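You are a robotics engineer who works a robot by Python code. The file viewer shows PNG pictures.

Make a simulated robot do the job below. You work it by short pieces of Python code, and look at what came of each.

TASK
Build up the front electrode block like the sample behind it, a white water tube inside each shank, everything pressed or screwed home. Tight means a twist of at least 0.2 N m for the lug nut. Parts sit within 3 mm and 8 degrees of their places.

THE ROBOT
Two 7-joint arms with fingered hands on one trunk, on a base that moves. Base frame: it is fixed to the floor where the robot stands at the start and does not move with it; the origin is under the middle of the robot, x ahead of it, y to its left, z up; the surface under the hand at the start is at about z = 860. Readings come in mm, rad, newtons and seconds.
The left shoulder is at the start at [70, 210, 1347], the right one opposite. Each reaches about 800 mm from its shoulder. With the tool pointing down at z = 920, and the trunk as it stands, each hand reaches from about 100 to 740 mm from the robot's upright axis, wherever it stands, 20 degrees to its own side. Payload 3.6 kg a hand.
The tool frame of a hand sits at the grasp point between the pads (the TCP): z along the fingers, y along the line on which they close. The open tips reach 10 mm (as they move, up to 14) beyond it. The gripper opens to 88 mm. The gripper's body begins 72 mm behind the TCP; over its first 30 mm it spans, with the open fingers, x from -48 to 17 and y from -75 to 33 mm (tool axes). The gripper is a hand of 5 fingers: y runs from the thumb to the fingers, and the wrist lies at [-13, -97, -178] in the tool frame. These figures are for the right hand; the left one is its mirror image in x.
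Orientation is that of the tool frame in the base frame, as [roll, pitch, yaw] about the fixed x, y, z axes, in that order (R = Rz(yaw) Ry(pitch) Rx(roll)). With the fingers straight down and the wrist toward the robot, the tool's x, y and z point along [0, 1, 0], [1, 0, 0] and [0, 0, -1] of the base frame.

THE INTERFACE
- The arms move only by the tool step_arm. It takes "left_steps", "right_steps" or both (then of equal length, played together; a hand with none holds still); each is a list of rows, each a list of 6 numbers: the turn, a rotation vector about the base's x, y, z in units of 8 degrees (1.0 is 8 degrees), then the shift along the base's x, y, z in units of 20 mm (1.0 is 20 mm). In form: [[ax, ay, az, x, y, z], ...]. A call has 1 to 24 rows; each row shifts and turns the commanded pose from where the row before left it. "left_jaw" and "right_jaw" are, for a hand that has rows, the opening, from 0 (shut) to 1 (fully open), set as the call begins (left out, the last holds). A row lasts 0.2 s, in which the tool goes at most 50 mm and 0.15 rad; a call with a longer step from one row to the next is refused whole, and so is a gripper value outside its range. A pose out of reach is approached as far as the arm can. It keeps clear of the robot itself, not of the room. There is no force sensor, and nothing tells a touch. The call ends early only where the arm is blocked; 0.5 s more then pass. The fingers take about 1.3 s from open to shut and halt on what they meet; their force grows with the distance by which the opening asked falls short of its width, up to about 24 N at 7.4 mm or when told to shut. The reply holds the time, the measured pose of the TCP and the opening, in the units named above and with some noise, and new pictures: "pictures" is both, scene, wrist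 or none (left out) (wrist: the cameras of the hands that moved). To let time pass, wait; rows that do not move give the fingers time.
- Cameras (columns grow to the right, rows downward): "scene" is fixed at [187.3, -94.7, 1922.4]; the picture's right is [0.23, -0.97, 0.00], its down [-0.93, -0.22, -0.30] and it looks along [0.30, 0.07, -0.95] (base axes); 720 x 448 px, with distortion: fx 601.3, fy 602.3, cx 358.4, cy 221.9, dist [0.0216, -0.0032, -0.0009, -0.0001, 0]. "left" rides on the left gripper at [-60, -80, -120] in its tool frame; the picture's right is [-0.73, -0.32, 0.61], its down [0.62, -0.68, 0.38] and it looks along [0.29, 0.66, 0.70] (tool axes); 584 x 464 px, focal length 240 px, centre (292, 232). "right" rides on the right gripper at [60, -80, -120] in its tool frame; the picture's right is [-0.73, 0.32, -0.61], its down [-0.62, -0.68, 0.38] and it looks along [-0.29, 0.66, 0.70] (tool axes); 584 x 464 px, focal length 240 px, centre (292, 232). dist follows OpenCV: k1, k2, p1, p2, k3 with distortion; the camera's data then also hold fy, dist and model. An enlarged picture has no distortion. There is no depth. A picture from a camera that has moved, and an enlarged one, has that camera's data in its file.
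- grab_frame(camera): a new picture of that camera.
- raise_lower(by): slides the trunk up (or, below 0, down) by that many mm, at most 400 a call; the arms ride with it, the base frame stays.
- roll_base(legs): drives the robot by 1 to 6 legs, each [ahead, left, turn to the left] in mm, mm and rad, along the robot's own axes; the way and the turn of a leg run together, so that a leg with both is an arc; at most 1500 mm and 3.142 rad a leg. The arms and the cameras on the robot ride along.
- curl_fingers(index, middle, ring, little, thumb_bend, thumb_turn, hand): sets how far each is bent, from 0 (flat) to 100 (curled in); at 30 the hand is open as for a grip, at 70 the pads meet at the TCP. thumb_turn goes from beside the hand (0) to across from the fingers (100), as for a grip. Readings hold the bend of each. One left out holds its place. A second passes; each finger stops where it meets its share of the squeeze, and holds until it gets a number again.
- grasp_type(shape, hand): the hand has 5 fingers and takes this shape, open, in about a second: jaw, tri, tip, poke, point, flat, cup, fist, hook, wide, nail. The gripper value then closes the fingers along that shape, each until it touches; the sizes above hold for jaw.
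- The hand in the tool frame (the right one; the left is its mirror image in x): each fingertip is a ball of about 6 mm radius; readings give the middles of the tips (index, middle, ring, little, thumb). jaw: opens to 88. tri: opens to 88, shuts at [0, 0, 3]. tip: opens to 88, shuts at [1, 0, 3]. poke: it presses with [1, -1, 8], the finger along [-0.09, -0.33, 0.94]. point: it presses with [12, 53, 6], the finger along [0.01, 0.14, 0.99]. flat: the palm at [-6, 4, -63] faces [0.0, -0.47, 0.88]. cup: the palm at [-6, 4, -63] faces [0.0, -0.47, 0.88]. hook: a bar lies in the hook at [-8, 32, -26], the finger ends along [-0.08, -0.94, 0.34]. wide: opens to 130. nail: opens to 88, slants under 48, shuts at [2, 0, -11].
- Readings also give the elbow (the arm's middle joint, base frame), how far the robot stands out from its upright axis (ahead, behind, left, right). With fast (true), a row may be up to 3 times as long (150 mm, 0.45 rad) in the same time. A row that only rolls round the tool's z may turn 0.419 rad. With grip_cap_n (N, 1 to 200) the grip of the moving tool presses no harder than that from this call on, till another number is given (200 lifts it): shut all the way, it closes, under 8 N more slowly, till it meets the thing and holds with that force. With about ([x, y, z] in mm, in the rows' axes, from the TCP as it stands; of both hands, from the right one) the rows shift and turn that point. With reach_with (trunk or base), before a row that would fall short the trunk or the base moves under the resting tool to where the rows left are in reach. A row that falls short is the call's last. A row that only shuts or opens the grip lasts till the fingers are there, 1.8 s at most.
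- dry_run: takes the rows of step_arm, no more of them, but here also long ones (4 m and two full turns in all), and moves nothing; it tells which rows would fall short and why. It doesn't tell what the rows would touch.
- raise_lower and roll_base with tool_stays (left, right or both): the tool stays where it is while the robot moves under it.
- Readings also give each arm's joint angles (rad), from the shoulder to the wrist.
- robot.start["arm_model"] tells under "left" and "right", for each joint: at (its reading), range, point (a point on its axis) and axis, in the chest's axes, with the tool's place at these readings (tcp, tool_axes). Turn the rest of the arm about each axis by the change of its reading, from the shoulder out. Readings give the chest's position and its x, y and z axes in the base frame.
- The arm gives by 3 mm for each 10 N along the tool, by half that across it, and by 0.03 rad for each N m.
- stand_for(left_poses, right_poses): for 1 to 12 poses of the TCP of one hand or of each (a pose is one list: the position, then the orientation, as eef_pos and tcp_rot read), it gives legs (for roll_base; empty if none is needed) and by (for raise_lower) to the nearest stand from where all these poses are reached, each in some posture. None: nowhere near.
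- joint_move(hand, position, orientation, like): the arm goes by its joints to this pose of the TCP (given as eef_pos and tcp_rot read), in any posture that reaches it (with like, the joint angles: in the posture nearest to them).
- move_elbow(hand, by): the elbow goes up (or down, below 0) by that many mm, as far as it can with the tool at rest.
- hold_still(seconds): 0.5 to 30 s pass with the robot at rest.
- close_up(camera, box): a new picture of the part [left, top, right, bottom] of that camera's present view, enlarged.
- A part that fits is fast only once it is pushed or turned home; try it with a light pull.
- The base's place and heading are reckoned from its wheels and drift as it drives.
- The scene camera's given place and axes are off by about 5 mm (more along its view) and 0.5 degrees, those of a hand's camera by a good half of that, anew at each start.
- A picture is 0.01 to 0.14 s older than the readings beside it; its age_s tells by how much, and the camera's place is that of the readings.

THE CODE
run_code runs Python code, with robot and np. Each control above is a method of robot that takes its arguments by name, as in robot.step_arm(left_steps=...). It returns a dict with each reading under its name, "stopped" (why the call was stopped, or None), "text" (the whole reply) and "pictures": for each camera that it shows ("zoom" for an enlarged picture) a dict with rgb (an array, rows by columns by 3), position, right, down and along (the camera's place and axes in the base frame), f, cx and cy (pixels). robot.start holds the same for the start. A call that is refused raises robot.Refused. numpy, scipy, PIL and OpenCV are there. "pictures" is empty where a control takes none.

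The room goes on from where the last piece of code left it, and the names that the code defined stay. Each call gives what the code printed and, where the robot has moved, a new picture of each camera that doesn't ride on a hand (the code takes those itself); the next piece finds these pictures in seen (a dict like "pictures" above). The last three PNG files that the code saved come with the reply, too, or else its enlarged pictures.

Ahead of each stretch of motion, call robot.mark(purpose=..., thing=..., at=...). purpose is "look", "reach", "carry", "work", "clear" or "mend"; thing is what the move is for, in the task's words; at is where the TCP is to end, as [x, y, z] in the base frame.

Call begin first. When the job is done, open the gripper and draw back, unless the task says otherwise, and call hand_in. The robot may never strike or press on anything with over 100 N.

Request:
begin()

```text
The code runs in /workdir/runs/start0.
time_s: 0.0
left_eef_pos: [495.7, 222.1, 1217.0]
left_tcp_rot: [-3.139, -0.001, 1.571]
left_width: 87.8
left_shape: jaw
left_bend: [30.0, 30.0, 30.0, 30.0, 30.0, 97.0]
left_fingertips: [[-4.9, 48.7, 1.7], [9.1, 49.7, 2.7], [22.6, 50.2, 0.2], [36.5, 47.3, -16.1], [-0.1, -49.7, 0.6]]
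left_joint angles: [-0.529, 2.388, 0.456, 2.171, 1.311, -0.728, 1.367]
left_elbow: [209.2, 408.7, 1533.2]
right_eef_pos: [497.4, -152.9, 984.5]
right_tcp_rot: [-3.141, 0.0, 1.57]
right_width: 87.5
right_shape: jaw
right_bend: [30.0, 30.0, 30.0, 30.0, 30.0, 97.0]
right_fingertips: [[5.0, 49.0, 1.6], [-9.7, 49.8, 3.0], [-23.5, 50.1, 0.2], [-36.1, 48.6, -16.2], [0.2, -50.0, 1.3]]
right_joint angles: [0.29, 0.478, -0.56, 1.972, 0.182, -1.412, 0.672]
right_elbow: [175.2, -337.0, 1084.0]
trunk travel left (down, up): [-883.0, 57.0]
robot x, y, heading: [-2.6, -0.1, 0.001]
stands out: [561.0, 267.0, 488.0, 410.0]
chest position: [3.0, 0.0, 1346.9]
chest axes: [[1.0, 0.0, -0.0023], [0.0, 1.0, -0.0003], [0.0023, 0.0003, 1.0]]
at 0 s; pictures: scene
```

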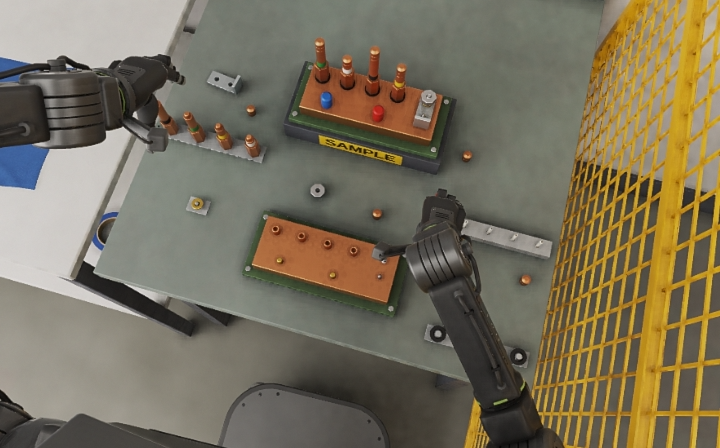

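```python
from PIL import Image
import cv2
print(robot.start.keys())
print(robot.start['arm_model'])
def save(p,name):
    Image.fromarray(np.asarray(p['rgb']).astype(np.uint8)).save(name)
r=robot.close_up(camera='scene',box=[270,20,470,180]); z1=r['pictures']['zoom']; save(z1,'a.png')
print({k:v for k,v in z1.items() if k!='rgb'}, z1['rgb'].shape)
r=robot.close_up(camera='scene',box=[230,170,430,330]); z2=r['pictures']['zoom']; save(z2,'b.png')
r=robot.close_up(camera='scene',box=[130,60,300,230]); z3=r['pictures']['zoom']; save(z3,'c.png')
print({k:v for k,v in robot.start['pictures']['scene'].items() if k!='rgb'})
```

```text
dict_keys(['stopped', 'text', 'time_s', 'left_eef_pos', 'left_tcp_rot', 'left_width', 'left_shape', 'left_bend', 'left_fingertips', 'left_joint angles', 'left_elbow', 'right_eef_pos', 'right_tcp_rot', 'right_width', 'right_shape', 'right_bend', 'right_fingertips', 'right_joint angles', 'right_elbow', 'trunk travel left (down, up)', 'robot x, y, heading', 'stands out', 'chest position', 'chest axes', 'pictures', 'arm_model'])
{'left': {'at': [-0.52831, 2.38726, 0.45483, 2.17067, 1.31092, -0.72728, 1.36624], 'range': [[-1.15192, 2.96706], [-0.40143, 2.56563], [-2.56563, 2.56563], [0.03491, 2.51327], [-2.86234, 2.86234], [-1.41372, 1.41372], [-3.00197, 3.00197]], 'point': [[66.9, 141.9, 0.3], [66.9, 209.8, 0.4], [100.6, 272.8, 58.4], [206.2, 410.5, 188.2], [282.3, 361.1, 152.4], [393.1, 232.3, 50.7], [426.4, 232.3, 6.9]], 'axis': [[0.0, -1.0, -0.0003], [0.8648, 0.0002, -0.5021], [-0.3659, -0.6846, -0.6305], [0.071, 0.6549, -0.7523], [-0.5594, 0.6506, 0.5136], [-0.7798, -0.2032, -0.5921], [-0.6046, -0.0006, 0.7965]], 'slides': [False, False, False, False, False, False, False], 'tcp': [490.6, 219.8, -126.8], 'tool_axes': [[-0.0004, 1.0, 0.0004], [1.0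, 0.0004, 0.0035], [0.0035, 0.0004, -1.0]]}, 'right': {'at': [0.28955, 0.47805, -0.56025, 1.97257, 0.18239, -1.41197, 0.67143], 'range': [[-1.15192, 2.96706], [-0.40143, 2.56563], [-2.56563, 2.56563], [0.03491, 2.51327], [-2.86234, 2.86234], [-1.41372, 1.41372], [-3.00197, 3.00197]], 'point': [[66.9, -142.8, 0.3], [66.9, -210.7, 0.2], [90.4, -253.0, -78.0], [170.9, -338.0, -260.4], [254.1, -287.8, -251.2], [395.0, -166.2, -183.6], [428.3, -166.2, -227.4]], 'axis': [[0.0, -1.0, -0.0003], [-0.9577, 0.0001, -0.2877], [0.2555, -0.4597, -0.8505], [0.3968, -0.7524, 0.5259], [0.7115, 0.614, 0.3416], [0.4954, -0.7832, 0.3759], [0.6046, 0.0002, -0.7965]], 'slides': [False, False, False, False, False, False, False], 'tcp': [492.5, -153.5, -361.1], 'tool_axes': [[0.0001, 1.0, 0.0003], [1.0, -0.0001, 0.0035], [0.0035, 0.0003, -1.0]]}}
{'position': array([ 187.3,  -94.7, 1922.4]), 'right': array([ 0.2287, -0.9735,  0.    ]), 'down': array([-0.9274, -0.2179, -0.3041]), 'along': array([ 0.296 ,  0.0696, -0.9526]), 'f': 1700.9, 'cx': 327.1, 'cy': 568.1, 'age_s': 0.103} (450, 720, 3)
{'position': array([ 187.3,  -94.7, 1922.4]), 'right': array([ 0.2287, -0.9735,  0.    ]), 'down': array([-0.9274, -0.2179, -0.3041]), 'along': array([ 0.296 ,  0.0696, -0.9526]), 'f': 601.3, 'cx': 358.4, 'cy': 221.9, 'fy': 602.3, 'dist': array([ 0.0216, -0.0032, -0.0009, -0.0001,  0.    ]), 'model': 'radial', 'age_s': 0.103}
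at 0 s; pictures: a.png, b.png, c.png
```

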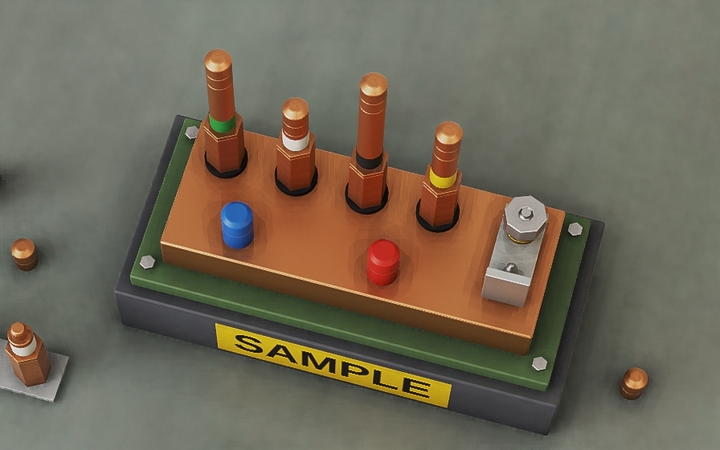

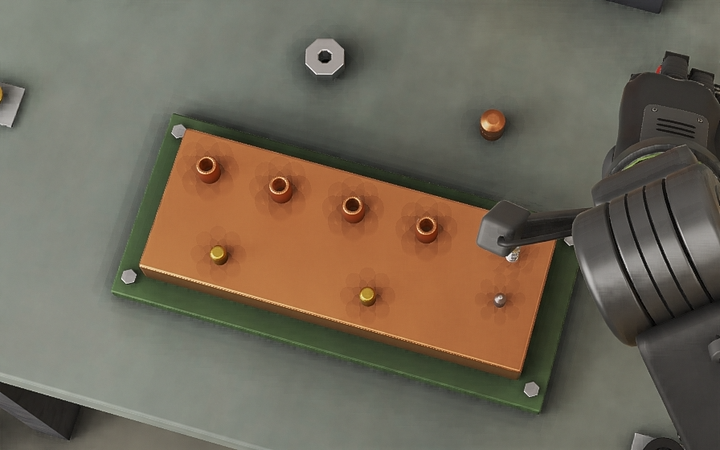

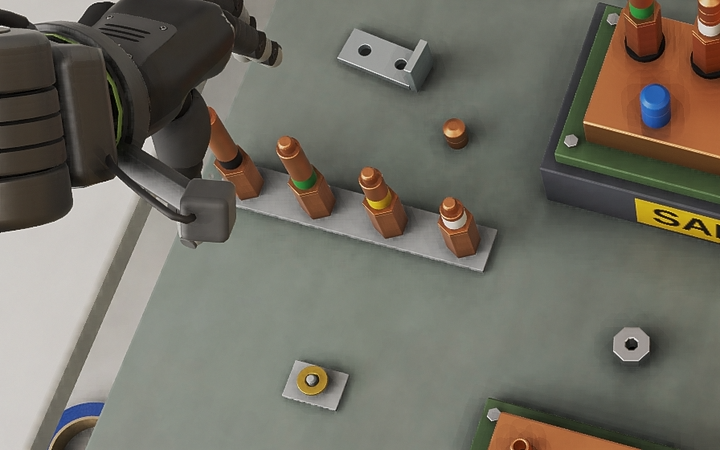

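```python
r=robot.close_up(camera='scene',box=[400,190,580,380]); z4=r['pictures']['zoom']; save(z4,'a.png')
r=robot.grab_frame(camera='left'); pl0=r['pictures']['left']; save(pl0,'b.png')
r=robot.grab_frame(camera='right'); pr0=r['pictures']['right']; save(pr0,'c.png')
for p in (pl0,pr0): print({k:v for k,v in p.items() if k!='rgb'})
```

```text
{'position': array([ 416.7,  160.6, 1337.7]), 'right': array([-0.3254, -0.7252, -0.6067]), 'down': array([-0.6812,  0.6248, -0.3815]), 'along': array([ 0.6557,  0.2892, -0.6974]), 'f': 239.5, 'cx': 292.0, 'cy': 232.0, 'age_s': 0.106}
{'position': array([ 418.3,  -93. , 1102.9]), 'right': array([ 0.3227, -0.7254,  0.6079]), 'down': array([-0.6813, -0.6239, -0.3829]), 'along': array([ 0.6571, -0.2906, -0.6955]), 'f': 239.5, 'cx': 292.0, 'cy': 232.0, 'age_s': 0.091}
at 0 s; pictures: a.png, b.png, c.png
```

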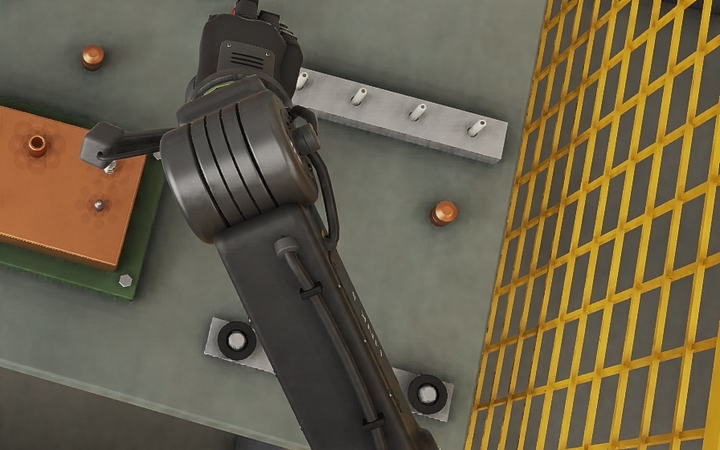

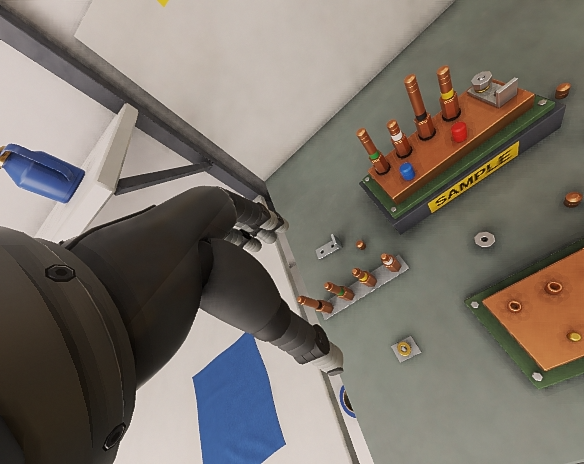

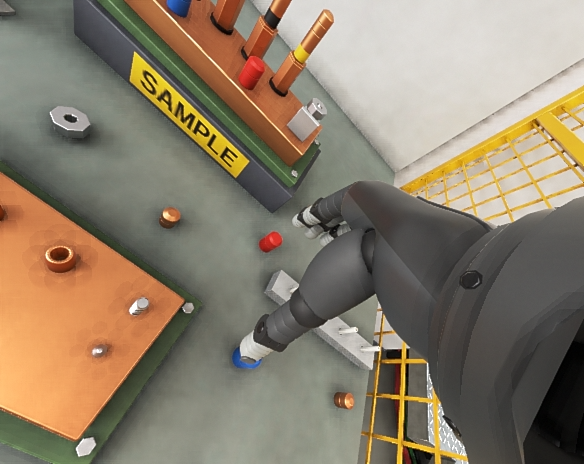

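```python
Z={}
def zoom(cam,box,name,key=None):
    r=robot.close_up(camera=cam,box=box); z=r['pictures']['zoom']; save(z,name)
    if key: Z[key]=z
    return z
zoom('scene',[300,30,420,125],'a.png','s_samp1')
zoom('scene',[380,60,480,150],'b.png','s_samp2')
zoom('left',[340,50,540,200],'c.png','l_samp')
```

```text
at 0 s; pictures: a.png, b.png, c.png
```

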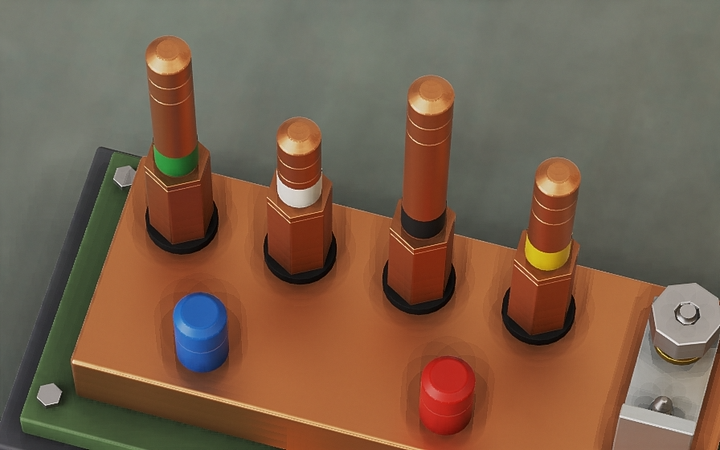

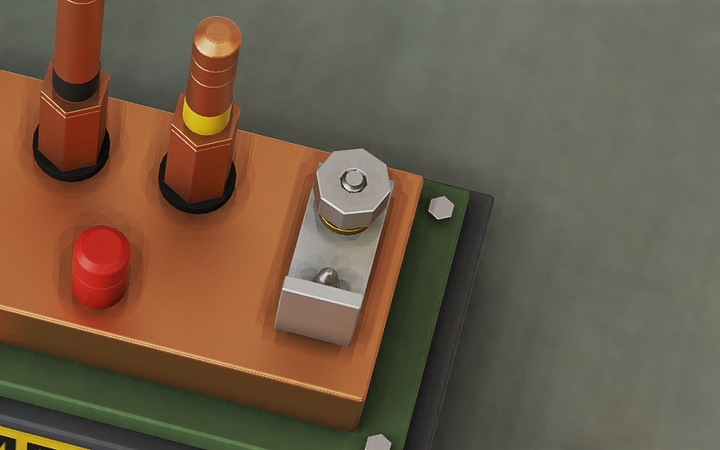

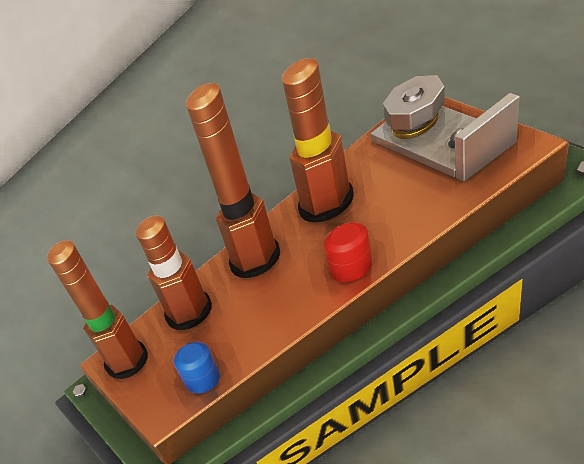

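```python
zoom('right',[220,0,360,150],'a.png','r_samp')
zoom('right',[20,220,200,380],'b.png','r_blk')
zoom('left',[280,220,430,340],'c.png','l_shanks')
```

```text
at 0 s; pictures: a.png, b.png, c.png
```

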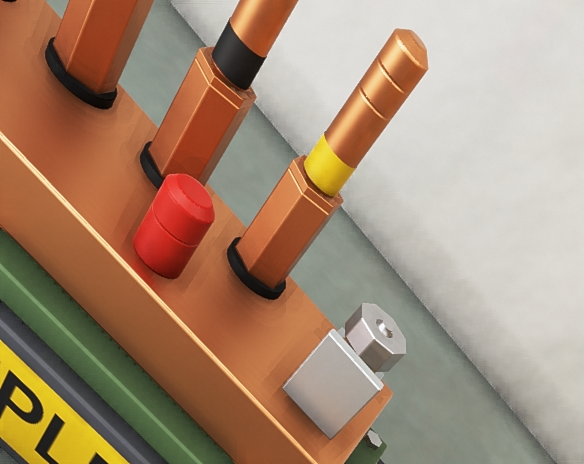

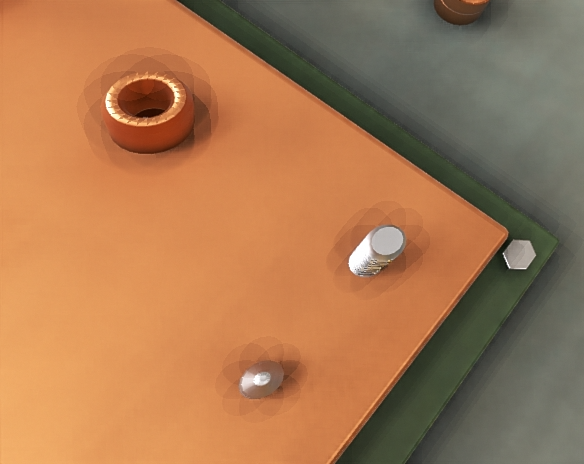

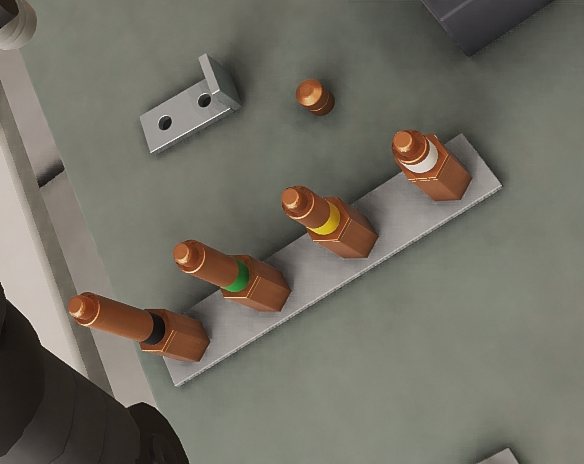

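```python
def ray(p,u,v):
    if p.get('dist') is not None and 'dist' in p:
        K=np.array([[p['f'],0,p['cx']],[0,p.get('fy',p['f']),p['cy']],[0,0,1.]])
        x,y=cv2.undistortPoints(np.array([[[u,v]]],float),K,np.array(p['dist'],float))[0,0]
    else:
        x=(u-p['cx'])/p['f']; y=(v-p['cy'])/p['f']
    d=x*np.array(p['right'])+y*np.array(p['down'])+np.array(p['along'])
    return np.array(p['position'],float), d/np.linalg.norm(d)
def onz(p,u,v,z):
    o,d=ray(p,u,v); return o+d*(z-o[2])/d[2]
def proj(p,X):
    X=np.array(X,float)-p['position']
    x=X@p['right']/(X@p['along']); y=X@p['down']/(X@p['along'])
    if 'dist' in p and p['dist'] is not None:
        k1,k2,p1,p2,k3=p['dist']; r2=x*x+y*y; s=1+k1*r2+k2*r2*r2+k3*r2**3
        x,y=x*s+2*p1*x*y+p2*(r2+2*x*x), y*s+p1*(r2+2*y*y)+2*p2*x*y
    return np.array([p['f']*x+p['cx'],p.get('fy',p['f'])*y+p['cy']])
def tri(*obs):
    A=np.zeros((3,3));b=np.zeros(3);R=[]
    for p,u,v in obs:
        o,d=ray(p,u,v); M=np.eye(3)-np.outer(d,d); A+=M;b+=M@o;R.append((o,M))
    X=np.linalg.solve(A,b)
    return X.round(1),[round(float(np.linalg.norm(M@(X-o))),1) for o,M in R]
np.set_printoptions(suppress=True,precision=2,linewidth=160)
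S0=robot.start['pictures']['scene']
print('nut',tri((z2,324.5,57),(pl0,485,239),(pr0,70,118)))
print('cap2',tri((z2,492,120),(pl0,573,197),(pr0,170,215)))
print('sock4',tri((z2,427,226),(Z['r_blk'],145,97)))
print('pin',tri((z2,500,298),(Z['r_blk'],262,379)))
print('sample yellow top',tri((Z['s_samp1'],557,173),(Z['l_samp'],300,68),(Z['r_samp'],412,42)))
print('sample nut top',tri((Z['s_samp2'],353,179),(Z['l_samp'],412,94),(Z['r_samp'],385,327)))
print('sample red top',tri((Z['s_samp1'],447,378),(Z['l_samp'],346,237),(Z['r_samp'],189,197)))
zoom('scene',[250,205,340,285],'a.png','s_b1')
zoom('scene',[310,220,410,310],'b.png','s_b2')
zoom('left',[460,250,584,390],'c.png','l_b1')
```

```text
nut (array([560.2,  58.7, 874. ]), [12.4, 5.2, 7.7])
cap2 (array([539.1, -57. , 883.1]), [10.2, 3.2, 8.4])
sock4 (array([474.8, -18.3, 824.4]), [3.1, 3.1])
pin (array([427.4, -87. , 863.4]), [9.1, 9.1])
sample yellow top (array([ 741.1,  -46.8, 1044.2]), [8.6, 4.0, 6.2])
sample nut top (array([ 736.1, -100.7,  978.4]), [7.8, 3.4, 6.8])
sample red top (array([691.8, -22. , 975.2]), [9.8, 3.7, 7.2])
at 0 s; pictures: a.png, b.png, c.png
```

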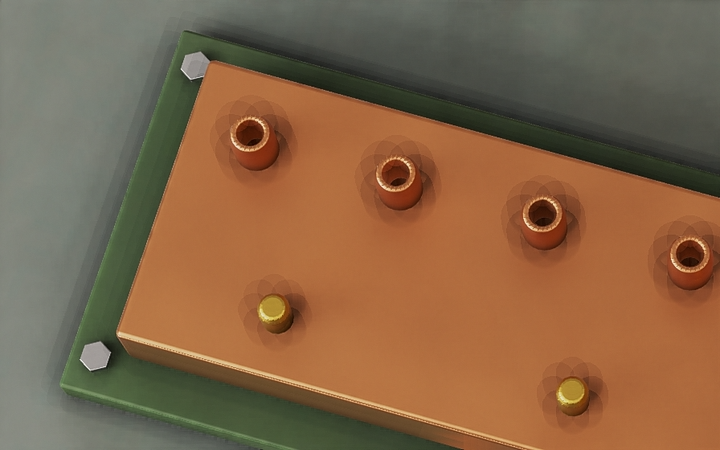

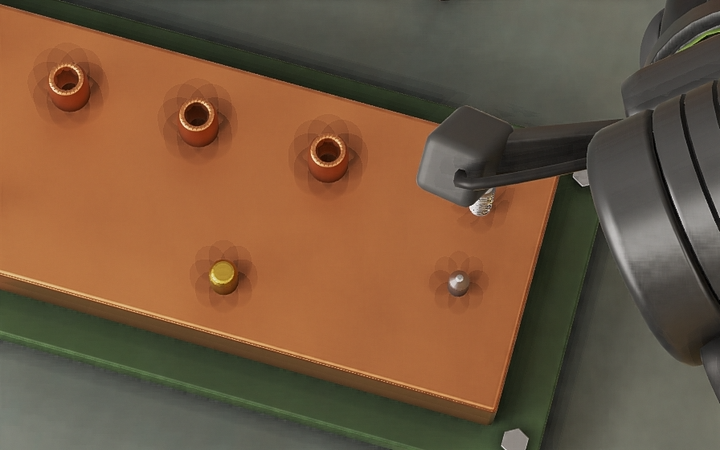

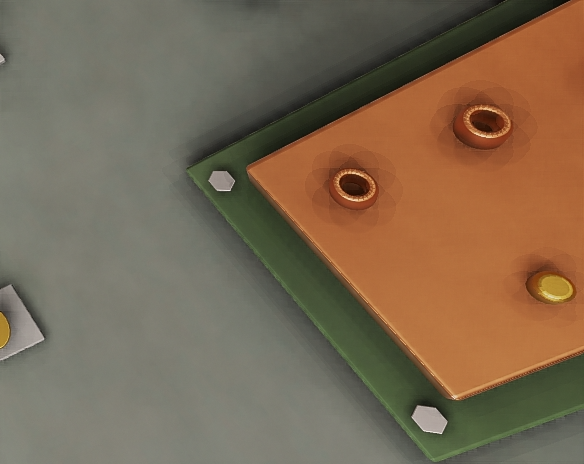

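```python
zoom('scene',[455,205,560,280],'a.png','s_tubes')
zoom('scene',[415,305,540,385],'b.png','s_rings')
zoom('right',[220,220,400,420],'c.png','r_tubes')
```

```text
at 0 s; pictures: a.png, b.png, c.png
```

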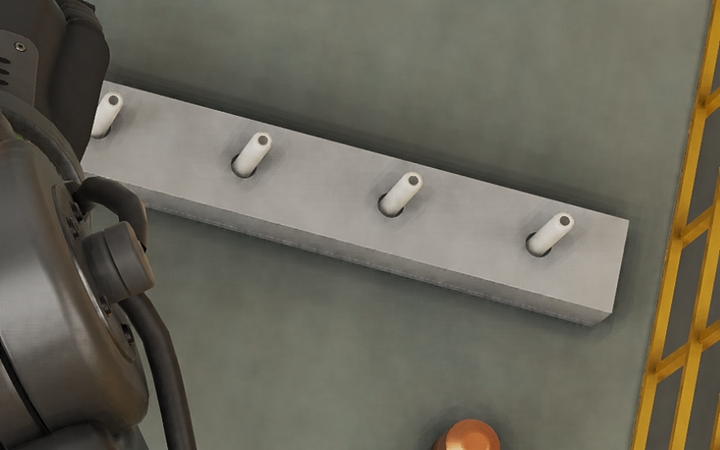

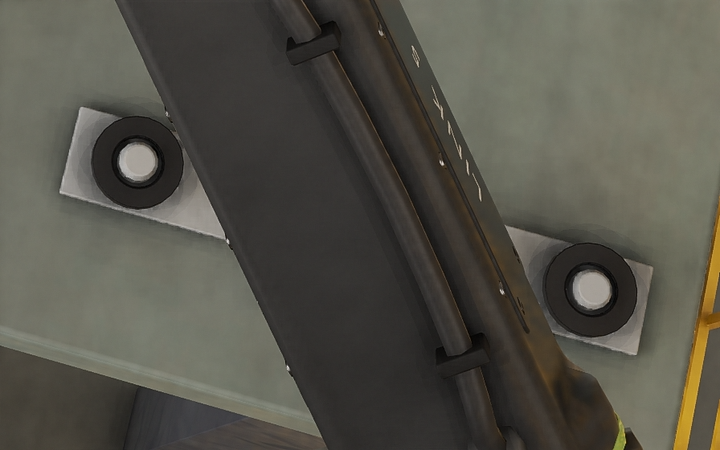

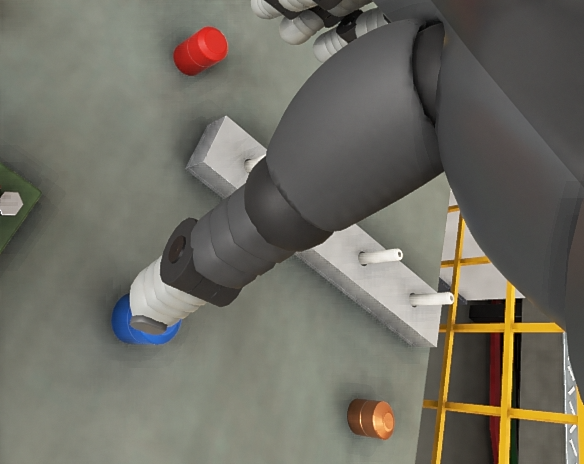

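```python
zoom('scene',[190,55,280,125],'a.png','s_lug')
zoom('scene',[150,95,275,175],'b.png','s_shanks')
zoom('scene',[175,165,335,230],'c.png','s_wn')
```

```text
at 0 s; pictures: a.png, b.png, c.png
```

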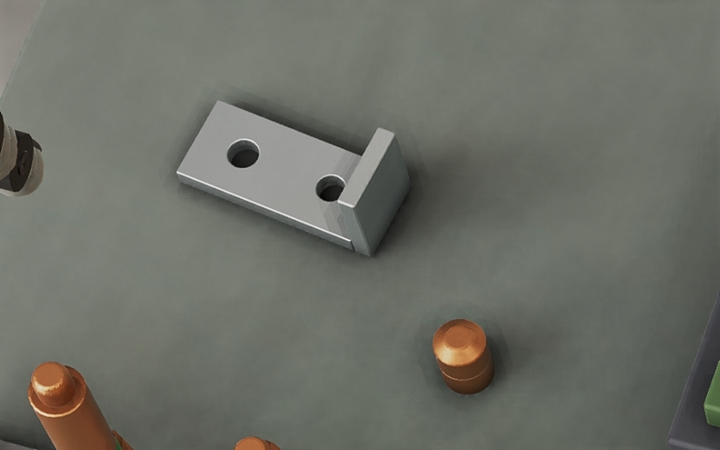

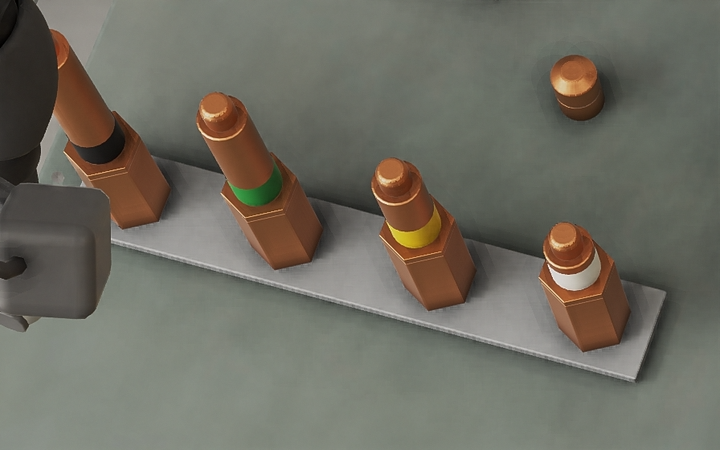

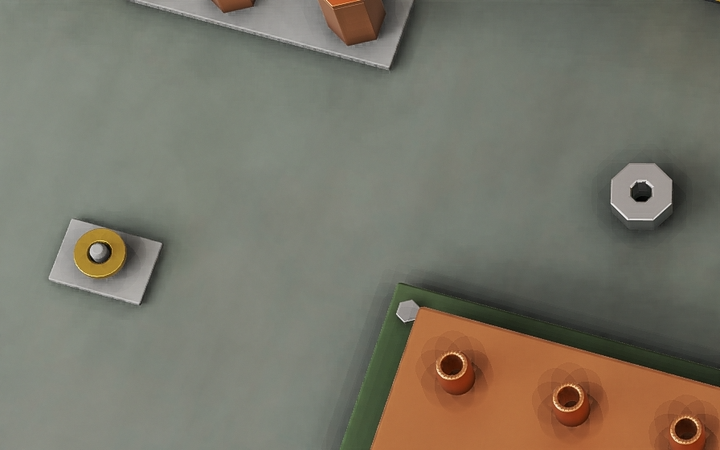

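```python
zoom('right',[30,80,200,240],'a.png','r_nut')
zoom('left',[370,210,510,370],'b.png','l_wn')
zoom('left',[480,70,584,220],'c.png','l_right')
```

```text
at 0 s; pictures: a.png, b.png, c.png
```

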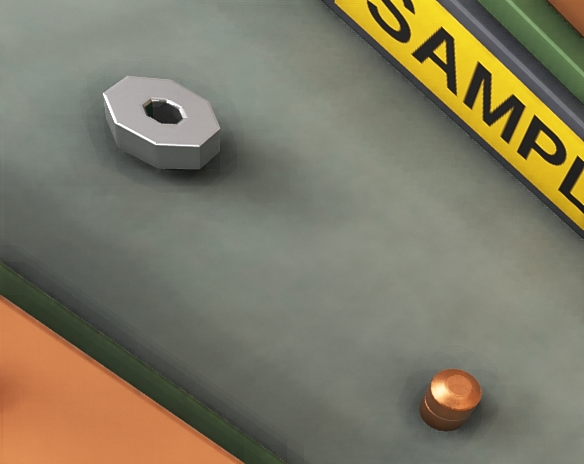

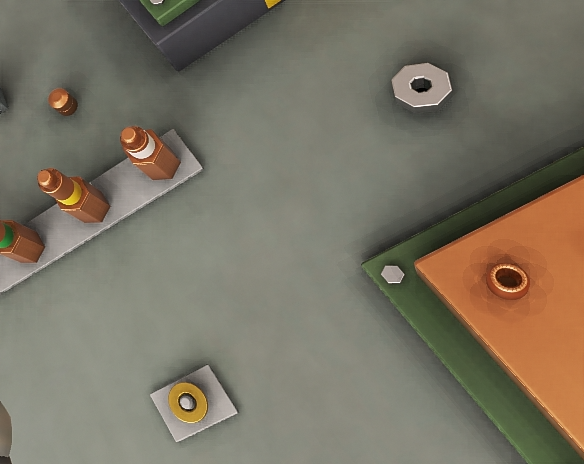

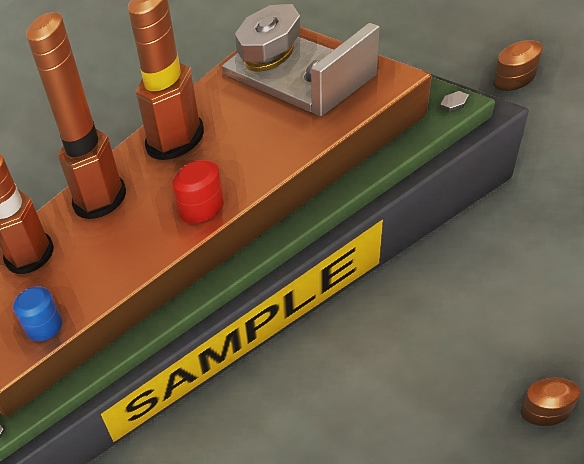

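```python
from scipy.spatial.transform import Rotation as Rot
from scipy.optimize import least_squares
Z['z1']=z1;Z['z2']=z2;Z['z3']=z3;Z['z4']=z4;Z['pl0']=pl0;Z['pr0']=pr0
OBS=[]
def add(key,cam,**pts):
    for n,uv in pts.items(): OBS.append((key,cam,n,uv[0],uv[1]))
add('z1','scene',SbBL=(193,132),SbFL=(148,262),SbBR=(575,229),SbFR=(539,364),cap3=(635,377))
add('s_samp1','scene',Sg=(168,52),Sw=(299,132),Sk=(430,90),Sy=(557,173),Sblue=(200,313),Sred=(447,378),SbFL=(49,394))
add('s_samp2','scene',Snut=(353,179),SbBR=(441,208),ScFR=(362,400))
add('s_b1','scene',bBL=(195,66),bFL=(95,356),s1=(249,133),s2=(395,173),s3=(542,213),s4=(690,255),pB=(273,307),pR=(572,390),cFL=(118,334))
add('s_b2','scene',s2=(66,79),s3=(197,115),s4=(328,151),pR=(222,272),pin=(460,278),bFR=(515,441),cFR=(495,409))
add('s_wn','scene',nut=(641,191),wpeg=(99,251),w1=(72,219),w2=(163,243),w3=(140,304),w4=(49,279))
add('s_shanks','scene',tg=(215,106),ty=(390,171),tw=(563,235),cap1=(573,70),st1=(667,291),st2=(636,377))
add('s_lug','scene',h1=(243,153),h2=(331,187),cap1=(459,337),lg1=(218,101),lg2=(178,173))
add('s_tubes','scene',t3=(413,180),t4=(565,220))
add('z4','scene',cap4=(445,209))
add('z2','scene',cap2=(492,120))
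add('l_samp','left',Sg=(61,248),Sw=(149,224),Sk=(203,92),Sy=(300,68),Sblue=(193,355),Sred=(346,237),Snut=(412,94),SbBL=(79,390))
add('l_shanks','left',tg=(185,252),ty=(294,197),tw=(405,141),cap1=(310,90),h1=(165,122),h2=(205,100),st1=(462,133),st2=(502,184),lg1=(140,117),lg2=(151,152))
add('l_b1','left',bBL=(222,181),bFL=(430,419),s1=(354,185),s2=(486,120),pB=(555,288),cFL=(455,399))
add('l_wn','left',nut=(421,84),wpeg=(187,402),w1=(150,395),w2=(208,365),w3=(238,412),w4=(177,441))
add('l_right','left',SbFR=(455,100),cap3=(520,50),cap2=(553,390),ScFR=(431,75))
add('r_blk','right',s4=(145,97),pin=(262,379))
add('r_nut','right',nut=(162,110),cap2=(457,384))
add('r_tubes','right',t3=(399,255),t4=(450,298),cap4=(385,420))
add('r_samp','right',Sy=(412,42),Sred=(189,197),Snut=(385,327),SbBR=(376,438))
add('pr0','right',bFR=(86,447),SbFR=(295,173),cFR=(73,439))
CAL={c:np.zeros(6) for c in('scene','left','right')}
def corr(p,c):
    M=np.array([p['right'],p['down'],p['along']],float).T
    U,_,Vt=np.linalg.svd(M); M=U@Vt
    M2=M@Rot.from_rotvec(c[:3]).as_matrix()
    q={k:v for k,v in p.items()}
    q['position']=np.array(p['position'],float)+M@c[3:]
    q['right'],q['down'],q['along']=M2.T
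    return q
PT={}
def BA(extra=None,verbose=True,posesig=(0.0015,0.4)):
    names=sorted({o[2] for o in OBS})
    names=[n for n in names if len({tuple(np.round(Z[o[0]]['position'],-1)) for o in OBS if o[2]==n})>1]
    obs=[o for o in OBS if o[2] in names]
    cams=['scene','left','right']
    X0=[tri(*[(corr(Z[o[0]],CAL[o[1]]),o[3],o[4]) for o in obs if o[2]==n])[0] for n in names]
    x0=np.concatenate([CAL[c] for c in cams]+X0)
    sig={'scene':[.0087]*3+[5,5,8],'left':[.005]*3+[3,3,4],'right':[.005]*3+[3,3,4]}
    keys=sorted({(o[0],o[1]) for o in obs})
    def f(x):
        C={c:x[6*i:6*i+6] for i,c in enumerate(cams)}
        P={n:x[18+3*i:21+3*i] for i,n in enumerate(names)}
        Q={k:corr(Z[k],C[c]) for k,c in keys}
        r=[]
        for k,c,n,u,v in obs:
            s=np.hypot(1.5,Z[k]['f']*(0.0002 if c=='scene' else 0.0015))
            r.append((proj(Q[k],P[n])-[u,v])/s)
        r=list(np.concatenate(r))
        for c in cams: r+=list(C[c]/sig[c])
        if extra: r+=list(extra(P))
        return np.array(r)
    s=least_squares(f,x0,loss='soft_l1',f_scale=2,x_scale=np.concatenate([[.001]*3+[1]*3]*3+[np.ones(3*len(names))]))
    x=s.x
    for i,c in enumerate(cams): CAL[c]=x[6*i:6*i+6]
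    for i,n in enumerate(names): PT[n]=x[18+3*i:21+3*i]
    r=f(x)[:2*len(obs)].reshape(-1,2)
    if verbose:
        for c in cams: print(c,np.degrees(CAL[c][:3]),CAL[c][3:])
        print('rms',np.sqrt((r**2).mean()))
        for o,e in zip(obs,r):
            if np.linalg.norm(e)>2: print('bad',o,e)
    return names
def ex(P):
    r=[]
    for grp in (['s1','s2','s4'],['bBL','bFL','bFR'],['cap1','cap2','cap3','cap4'],['SbBL','SbBR','SbFR'],['t3','t4'],['w1','w2','w3','w4'],['cFL','cFR']):
        g=[P[n][2] for n in grp if n in P]; r+=[(a-np.mean(g))/0.3 for a in g]
    return r
for n in BA(ex): print(n,PT[n])
```

```text
scene [ 0.12  0.68 -0.31] [ 3.77 -0.71  3.3 ]
left [-0.1   0.04  0.05] [-1.81 -0.59  2.03]
right [ 0.09 -0.03  0.13] [-0.81  1.77 -2.67]
rms 0.30019164008178634
SbBL [784.01 122.39 919.73]
SbBR [ 772.97 -141.75  919.77]
SbFR [ 672.02 -137.01  919.72]
Sblue [703.19  69.12 971.03]
ScFR [ 677.16 -127.63  943.04]
Sg [ 753.27   90.   1057.63]
Sk [ 750.22   -3.98 1072.43]
Snut [ 747.01 -106.99  971.07]
Sred [699.5  -26.11 969.63]
Sw [ 752.87   43.07 1026.16]
Sy [ 748.8   -51.18 1040.93]
bBL [492.03 134.84 866.98]
bFL [391.15 138.88 866.98]
bFR [ 380.53 -125.83  867.  ]
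cFL [394.89 128.76 890.88]
cFR [ 385.15 -115.5   890.92]
cap1 [696.93 222.9  873.76]
cap2 [546.14 -62.72 873.75]
cap3 [ 699.87 -203.95  873.77]
cap4 [ 486.93 -346.79  873.74]
h1 [747.76 309.13 862.35]
h2 [744.39 280.39 859.25]
lg1 [764.86 323.16 859.76]
lg2 [736.83 326.85 861.39]
nut [563.86  55.07 870.41]
pB [411.04  81.56 905.6 ]
pin [424.07 -94.59 906.35]
s1 [462.55 102.92 909.6 ]
s2 [460.64  55.29 909.6 ]
s4 [456.71 -39.73 909.59]
st1 [633.04 173.92 853.84]
st2 [598.93 174.78 856.  ]
t3 [ 554.72 -313.82  896.47]
t4 [ 553.12 -359.32  896.42]
tg [617.54 302.76 957.61]
tw [614.88 193.92 923.9 ]
ty [614.55 247.38 944.42]
w1 [502.7  285.75 851.11]
w2 [501.33 245.63 851.11]
w3 [473.55 246.67 851.11]
w4 [475.24 286.55 851.11]
wpeg [488.03 265.76 864.43]
at 0 s; pictures: none, as the robot has not moved
```

```python
def C(key,cam=None):
    p=Z[key] if isinstance(key,str) else key
    if cam is None: cam={'s':'scene','z':'scene','l':'left','r':'right'}[key[0]] if key[0]!='p' else {'l':'left','r':'right'}[key[1]]
    return corr(p,CAL[cam])
Z['s0']=S0
for uv in [(605,10),(570,185),(533,365),(95,272),(300,326),(205,5)]: print(uv,onz(C('s0'),*uv,853))
print('rings',onz(C('s_rings'),137,162,868),onz(C('s_rings'),590,289,868))
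zoom('scene',[440,180,720,448],'a.png','s_fence')
zoom('scene',[520,0,720,200],'b.png','s_fence2')
zoom('right',[340,80,584,464],'c.png','r_fence')
```

```text
(605, 10) [1101.12 -428.28  853.  ]
(570, 185) [ 692.51 -407.29  853.  ]
(533, 365) [ 344.19 -386.54  853.  ]
(95, 272) [323.63 406.02 853.  ]
(300, 326) [315.24  23.36 853.  ]
(205, 5) [913.41 388.16 853.  ]
rings [ 356.01 -214.14  868.  ] [ 350.36 -356.14  868.  ]
at 0 s; pictures: a.png, b.png, c.png
```

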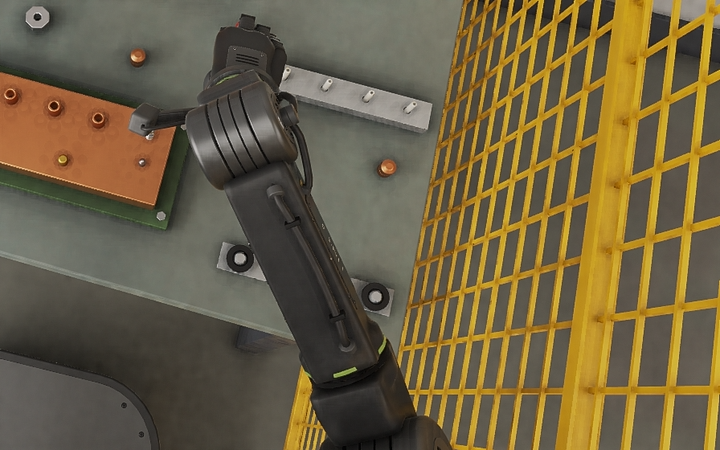

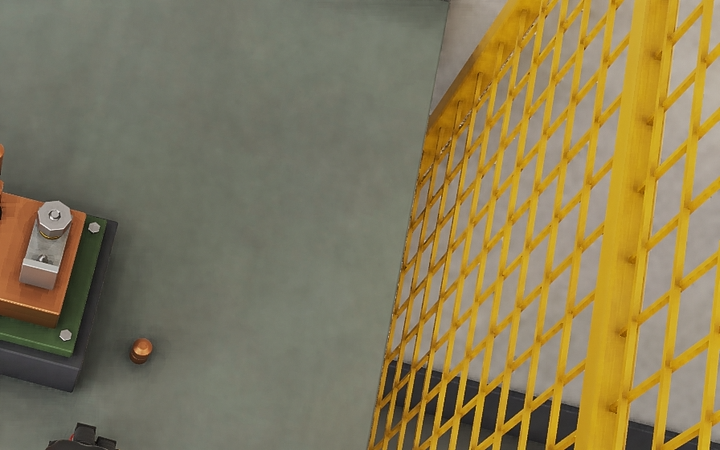

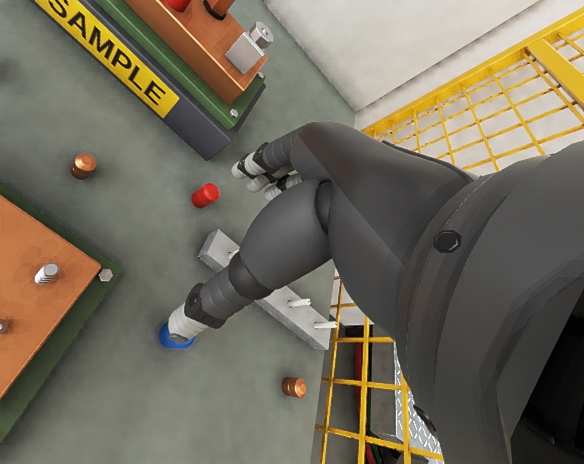

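```python
def plane(p,a,b):
    o,d1=ray(p,*a);_,d2=ray(p,*b); n=np.cross(d1,d2); n/=np.linalg.norm(n); return n,n@o
def line2(pl1,pl2):
    d=np.cross(pl1[0],pl2[0]); d/=np.linalg.norm(d)
    X=np.linalg.solve(np.array([pl1[0],pl2[0],d]),[pl1[1],pl2[1],d@np.array([500,-450,1100])]); return X,d
print('post',line2(plane(C('s_fence2'),(440,135),(530,10)),plane(C('r_fence'),(380,122),(575,32))))
print('rail',line2(plane(C('s_fence'),(640,20),(582,430)),plane(C('r_fence'),(535,52),(578,112))))
print('floor rail', onz(C('s_fence'),303,380,100), onz(C('s_fence'),295,440,100))
AM=robot.start['arm_model']
def fk(h,q,chest=(3,0,1346.9),axes=None):
    m=AM[h]; R=np.eye(3); t=np.zeros(3); pts=[]
    for i in range(7):
        a=np.array(m['axis'][i]); a=a/np.linalg.norm(a); p=np.array(m['point'][i])
        pts.append(R@p+t)
        Ri=Rot.from_rotvec(a*(q[i]-m['at'][i])).as_matrix()
        t=R@(p-Ri@p)+t; R=R@Ri
    T=R@np.array(m['tcp'])+t; Rt=R@np.array(m['tool_axes']).T
    return T+chest,Rt,np.array(pts)+chest
print(fk('right',robot.start['right_joint angles']))
r=robot.dry_run(right_steps=[[0,0,0,(356-497)/20,(-214+153)/20,(930-984)/20],[0,0,0,0,0,-3],[0,0,0,0,-7.1,0]])
print(r['text']); print(r.keys())
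```

```text
post (array([ 944.17, -421.46, 1358.6 ]), array([ 0.5 , -0.21, -0.84]))
rail (array([ 497.71, -468.31, 1131.84]), array([-1.  ,  0.03, -0.05]))
floor rail [ 298.67 -444.43  100.  ] [ 199.72 -447.94  100.  ]
(array([ 495.77, -153.71,  985.89]), array([[ 0.,  1.,  0.],
       [ 1., -0.,  0.],
       [ 0.,  0., -1.]]), array([[  69.9 , -142.8 , 1347.2 ],
       [  69.9 , -210.7 , 1347.1 ],
       [  93.44, -253.  , 1268.91],
       [ 174.02, -337.99, 1086.54],
       [ 257.25, -287.83, 1095.75],
       [ 398.2 , -166.29, 1163.36],
       [ 431.51, -166.33, 1119.57]]))
every row is in reach
right fingertips at the last pose, as now bent (base frame): [[404.0, -351.0, 868.0], [405.0, -365.0, 867.0], [405.0, -379.0, 870.0], [403.0, -392.0, 886.0], [305.0, -356.0, 869.0]]
dict_keys(['stopped', 'text', 'every row is in reach', 'right fingertips at the last pose, as now bent (base frame)', 'pictures'])
at 0 s; pictures: scene
```

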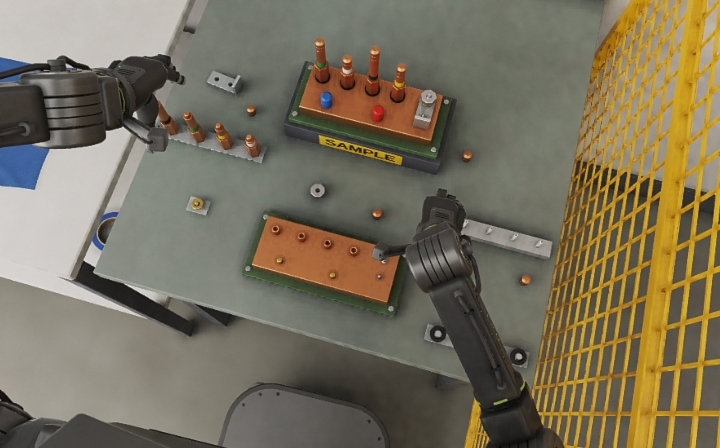

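```python
R0=np.array([[0,1,0],[1,0,0],[0,0,-1.]])
def Ryaw(deg): return Rot.from_euler('z',deg,degrees=True).as_matrix()@R0
def jac(h,q,chest):
    T,R,pts=fk(h,q,chest); J=np.zeros((6,7))
    for i in range(7):
        q2=np.array(q,float); q2[i]+=1e-5; T2,R2,_=fk(h,q2,chest)
        J[:3,i]=(T2-T)/1e-5/300; J[3:,i]=Rot.from_matrix(R2@R.T).as_rotvec()/1e-5
    return J
def ik(h,T,R,q0,chest=(3,0,1346.9),elz=None,lim=True):
    lo,hi=np.array(AM[h]['range']).T
    def f(q):
        t,r,p=fk(h,q,chest)
        e=list((t-T)/10)+list(Rot.from_matrix(r@R.T).as_rotvec()*30)+list(0.01*(q-q0))
        if elz is not None: e.append((p[3][2]-elz)/100)
        return e
    s=least_squares(f,np.clip(q0,lo+1e-4,hi-1e-4),bounds=(lo,hi))
    t,r,p=fk(h,s.x,chest)
    return s.x,np.linalg.norm(t-T),p[3]
qR=np.array(robot.start['right_joint angles']); qL=np.array(robot.start['left_joint angles'])
for T,y in [((356,-214,940),0),((356,-214,868),0),((350,-356,868),0),((350,-356,868),-25),((553,-360,890),0),((462,103,905),0),((462,103,980),0),((462,103,905),20),((457,-40,905),0)]:
    q,e,el=ik('right',np.array(T),Ryaw(y),qR); print(T,y,'min-norm',q,round(e,1),el.round())
    for ez in (1040,1070,1120):
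        q,e,el=ik('right',np.array(T),Ryaw(y),qR,elz=ez); print('     ',q,round(e,1),el.round())
```

```text
(356, -214, 940) 0 min-norm [-0.27  0.76 -0.41  2.3   0.07 -1.19  0.82] 0.0 [  34. -414. 1118.]
      [-0.41 -0.03  0.08  2.3   0.05 -1.25 -0.08] 0.1 [ -25. -203. 1054.]
      [-0.4   0.36 -0.13  2.3   0.07 -1.22  0.35] 0.0 [ -16. -315. 1070.]
      [-0.27  0.77 -0.42  2.3   0.07 -1.19  0.83] 0.0 [  36. -416. 1120.]
(356, -214, 868) 0 min-norm [-0.28  0.69 -0.49  2.07 -0.04 -0.98  0.85] 0.0 [  28. -396. 1105.]
      [-0.43 -0.03  0.08  2.07  0.06 -0.99 -0.1 ] 0.1 [ -32. -202. 1057.]
      [-0.41  0.35 -0.18  2.07  0.01 -0.98  0.39] 0.0 [ -20. -311. 1070.]
      [-0.19  0.8  -0.63  2.07 -0.05 -0.99  1.  ] 0.0 [  50. -418. 1120.]
(350, -356, 868) 0 min-norm [-0.52  0.92 -0.13  1.94  0.33 -0.64  0.65] 0.0 [   1. -453. 1169.]
      [-0.2  -0.17  0.69  1.94  0.44 -1.19 -0.77] 0.0 [  31. -178. 1043.]
      [-0.44  0.27  0.33  1.94  0.52 -0.95 -0.25] 0.0 [ -30. -301. 1070.]
      [-0.53  0.63  0.09  1.94  0.47 -0.76  0.21] 0.0 [ -29. -394. 1120.]
(350, -356, 868) -25 min-norm [-0.49  0.6  -0.02  2.    0.04 -0.97  0.87] 0.0 [ -23. -383. 1109.]
      [-0.29 -0.17  0.53  2.    0.08 -1.02 -0.14] 0.0 [   8. -173. 1048.]
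      [-0.46  0.27  0.2   2.    0.06 -0.99  0.45] 0.0 [ -33. -297. 1070.]
      [-0.49  0.67 -0.07  2.    0.03 -0.97  0.96] 0.0 [ -16. -400. 1120.]
(553, -360, 890) 0 min-norm [ 0.31  0.69 -0.41  1.35  0.62 -0.81  0.22] 0.0 [ 170. -398. 1124.]
      [ 0.3   0.13  0.38  1.35  0.27 -1.08 -0.45] 0.1 [ 186. -259. 1066.]
      [ 0.26  0.27  0.19  1.35  0.37 -1.04 -0.28] 0.0 [ 173. -297. 1070.]
      [ 0.3   0.67 -0.37  1.35  0.61 -0.83  0.19] 0.0 [ 169. -394. 1120.]
(462, 103, 905) 0 min-norm [ 0.37 -0.13 -0.95  1.38 -0.31 -1.34  1.  ] 0.0 [ 195. -147. 1073.]
      [ 0.24 -0.24 -0.77  1.38 -0.47 -1.27  0.83] 0.1 [ 160. -118. 1067.]
      [ 0.33 -0.16 -0.9   1.38 -0.36 -1.32  0.95] 0.0 [ 184. -139. 1070.]
      [ 0.72  0.01 -1.42  1.38  0.08 -1.38  1.41] 0.0 [ 277. -186. 1120.]
(462, 103, 980) 0 min-norm [ 0.18 -0.38 -0.64  1.58 -0.57 -1.41  0.59] 0.0 [ 142.  -81. 1077.]
      [ 0.18 -0.38 -0.64  1.58 -0.57 -1.41  0.59] 0.2 [ 142.  -81. 1077.]
      [ 0.18 -0.38 -0.64  1.58 -0.57 -1.41  0.59] 0.0 [ 142.  -81. 1077.]
      [ 0.16 -0.4  -0.62  1.58 -0.59 -1.4   0.57] 0.1 [ 137.  -75. 1079.]
(462, 103, 905) 20 min-norm [ 0.38 -0.03 -0.95  1.46 -0.09 -1.18  0.66] 0.0 [ 201. -176. 1070.]
      [ 0.22 -0.19 -0.7   1.46 -0.24 -1.14  0.41] 0.1 [ 156. -135. 1061.]
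      [ 0.38 -0.04 -0.95  1.46 -0.09 -1.18  0.66] 0.0 [ 200. -176. 1070.]
      [ 0.72  0.11 -1.4   1.46  0.17 -1.17  1.08] 0.0 [ 278. -216. 1120.]
(457, -40, 905) 0 min-norm [ 0.22  0.23 -0.79  1.77 -0.15 -1.32  0.84] 0.0 [ 156. -261. 1056.]
      [ 0.03 -0.02 -0.5   1.77 -0.31 -1.24  0.52] 0.0 [ 106. -192. 1042.]
      [ 0.33  0.32 -0.94  1.77 -0.08 -1.33  0.99] 0.0 [ 182. -285. 1070.]
      [ 0.64  0.46 -1.33  1.77  0.1  -1.33  1.33] 0.0 [ 247. -320. 1120.]
at 0 s; pictures: none, as the robot has not moved
```

```python
robot.mark(purpose='reach',thing='black seal ring 1',at=[356,-214,868])
r=robot.grasp_type(shape='tri',hand='right'); LAST=r
print(r['text'])
q,e,el=ik('right',np.array([356,-214,935.]),R0,qR,elz=1060); print(q,el)
for s in np.linspace(0,1,6):
    t,_,p=fk('right',qR+(q-qR)*s); print(t.round(),p[3].round())
r=robot.grab_frame(camera='right'); Z['r1']=r['pictures']['right']; save(Z['r1'],'a.png')
```

```text
time_s: 0.9
left_eef_pos: [496.1, 222.2, 1217.3]
left_tcp_rot: [-3.139, -0.001, 1.571]
left_width: 87.8
left_shape: jaw
left_bend: [30.0, 30.0, 30.0, 30.0, 30.0, 97.0]
left_fingertips: [[-4.9, 48.7, 1.7], [9.1, 49.7, 2.7], [22.6, 50.2, 0.2], [36.5, 47.3, -16.1], [-0.1, -49.7, 0.6]]
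left_joint angles: [-0.529, 2.388, 0.456, 2.168, 1.316, -0.726, 1.361]
left_elbow: [209.2, 408.7, 1533.2]
right_eef_pos: [497.4, -152.8, 984.9]
right_tcp_rot: [-3.141, 0.0, 1.57]
right_width: 86.3
right_shape: tri
right_bend: [31.0, 30.0, 92.0, 92.0, 30.0, 97.0]
right_fingertips: [[6.8, 49.0, 1.9], [-6.9, 50.2, 2.2], [-21.8, -5.5, -42.0], [-30.5, -7.4, -47.6], [0.2, -50.0, 1.3]]
right_joint angles: [0.291, 0.478, -0.56, 1.972, 0.183, -1.414, 0.67]
right_elbow: [174.4, -336.3, 1085.9]
trunk travel left (down, up): [-883.0, 57.0]
robot x, y, heading: [-2.6, -0.1, 0.001]
stands out: [561.0, 267.0, 488.0, 410.0]
chest position: [3.0, 0.0, 1346.9]
chest axes: [[1.0, 0.0, -0.0023], [0.0, 1.0, -0.0003], [0.0023, 0.0003, 1.0]]
[-0.42  0.2  -0.04  2.29  0.06 -1.21  0.17] [ -25.54 -269.11 1060.02]
[ 496. -154.  986.] [ 174. -338. 1087.]
[ 471. -149.  975.] [ 138. -324. 1069.]
[ 447. -153.  964.] [ 100. -311. 1057.]
[ 420. -166.  954.] [  59. -297. 1052.]
[ 390. -186.  944.] [  17. -283. 1052.]
[ 356. -214.  935.] [ -26. -269. 1060.]
at 1 s; pictures: scene, a.png
```

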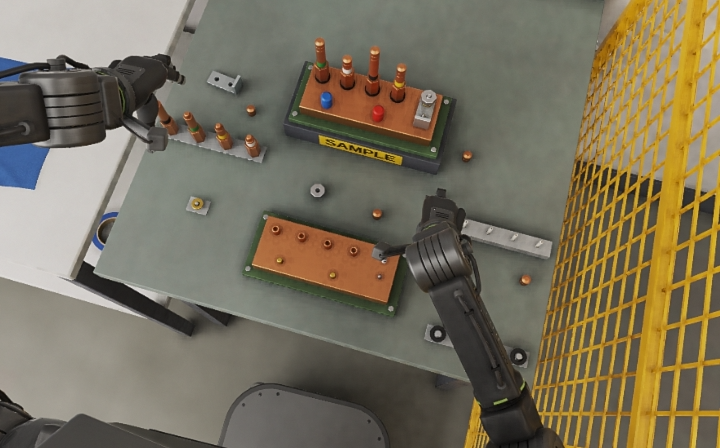

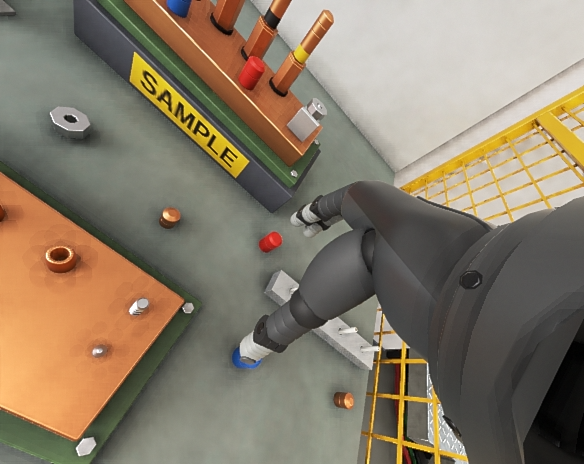

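```python
def rpy(R): return Rot.from_matrix(R).as_euler('xyz').tolist()
def show(r,h):
    print(h,'pos',r[h+'_eef_pos'],'rot',r[h+'_tcp_rot'],'w',r[h+'_width'],'elb',r[h+'_elbow'],'t',r['time_s'],'stop',r['stopped'])
r=robot.joint_move(hand='right',position=[356,-214,935],orientation=rpy(R0),like=q.tolist()); LAST=r
print(r['text'])
r=robot.grab_frame(camera='right'); Z['r2']=r['pictures']['right']; save(Z['r2'],'a.png')
zoom('scene',[410,170,560,290],'b.png','s_rb')
```

```text
time_s: 3.3
left_eef_pos: [497.9, 219.9, 1216.9]
left_tcp_rot: [-3.139, -0.001, 1.571]
left_width: 87.8
left_shape: jaw
left_bend: [30.0, 30.0, 30.0, 30.0, 30.0, 97.0]
left_fingertips: [[-4.9, 48.7, 1.7], [9.1, 49.7, 2.7], [22.6, 50.2, 0.2], [36.5, 47.3, -16.1], [-0.1, -49.7, 0.6]]
left_joint angles: [-0.532, 2.389, 0.456, 2.164, 1.314, -0.724, 1.361]
left_elbow: [209.9, 409.8, 1532.3]
right_eef_pos: [355.3, -213.9, 936.0]
right_tcp_rot: [-3.138, -0.004, 1.572]
right_width: 86.3
right_shape: tri
right_bend: [31.0, 30.0, 95.0, 96.0, 30.0, 97.0]
right_fingertips: [[6.8, 49.0, 1.9], [-6.9, 50.2, 2.2], [-21.0, -5.9, -45.5], [-30.8, -7.4, -52.5], [0.2, -50.0, 1.3]]
right_joint angles: [-0.422, 0.206, -0.042, 2.29, 0.07, -1.215, 0.176]
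right_elbow: [-24.7, -270.9, 1060.6]
trunk travel left (down, up): [-883.0, 57.0]
robot x, y, heading: [-2.6, -0.1, 0.001]
stands out: [561.0, 267.0, 488.0, 328.0]
chest position: [3.3, 1.4, 1348.4]
chest axes: [[1.0, 0.0, -0.0016], [0.0, 1.0, -0.0004], [0.0016, 0.0004, 1.0]]
at 3 s; pictures: scene, a.png, b.png
```

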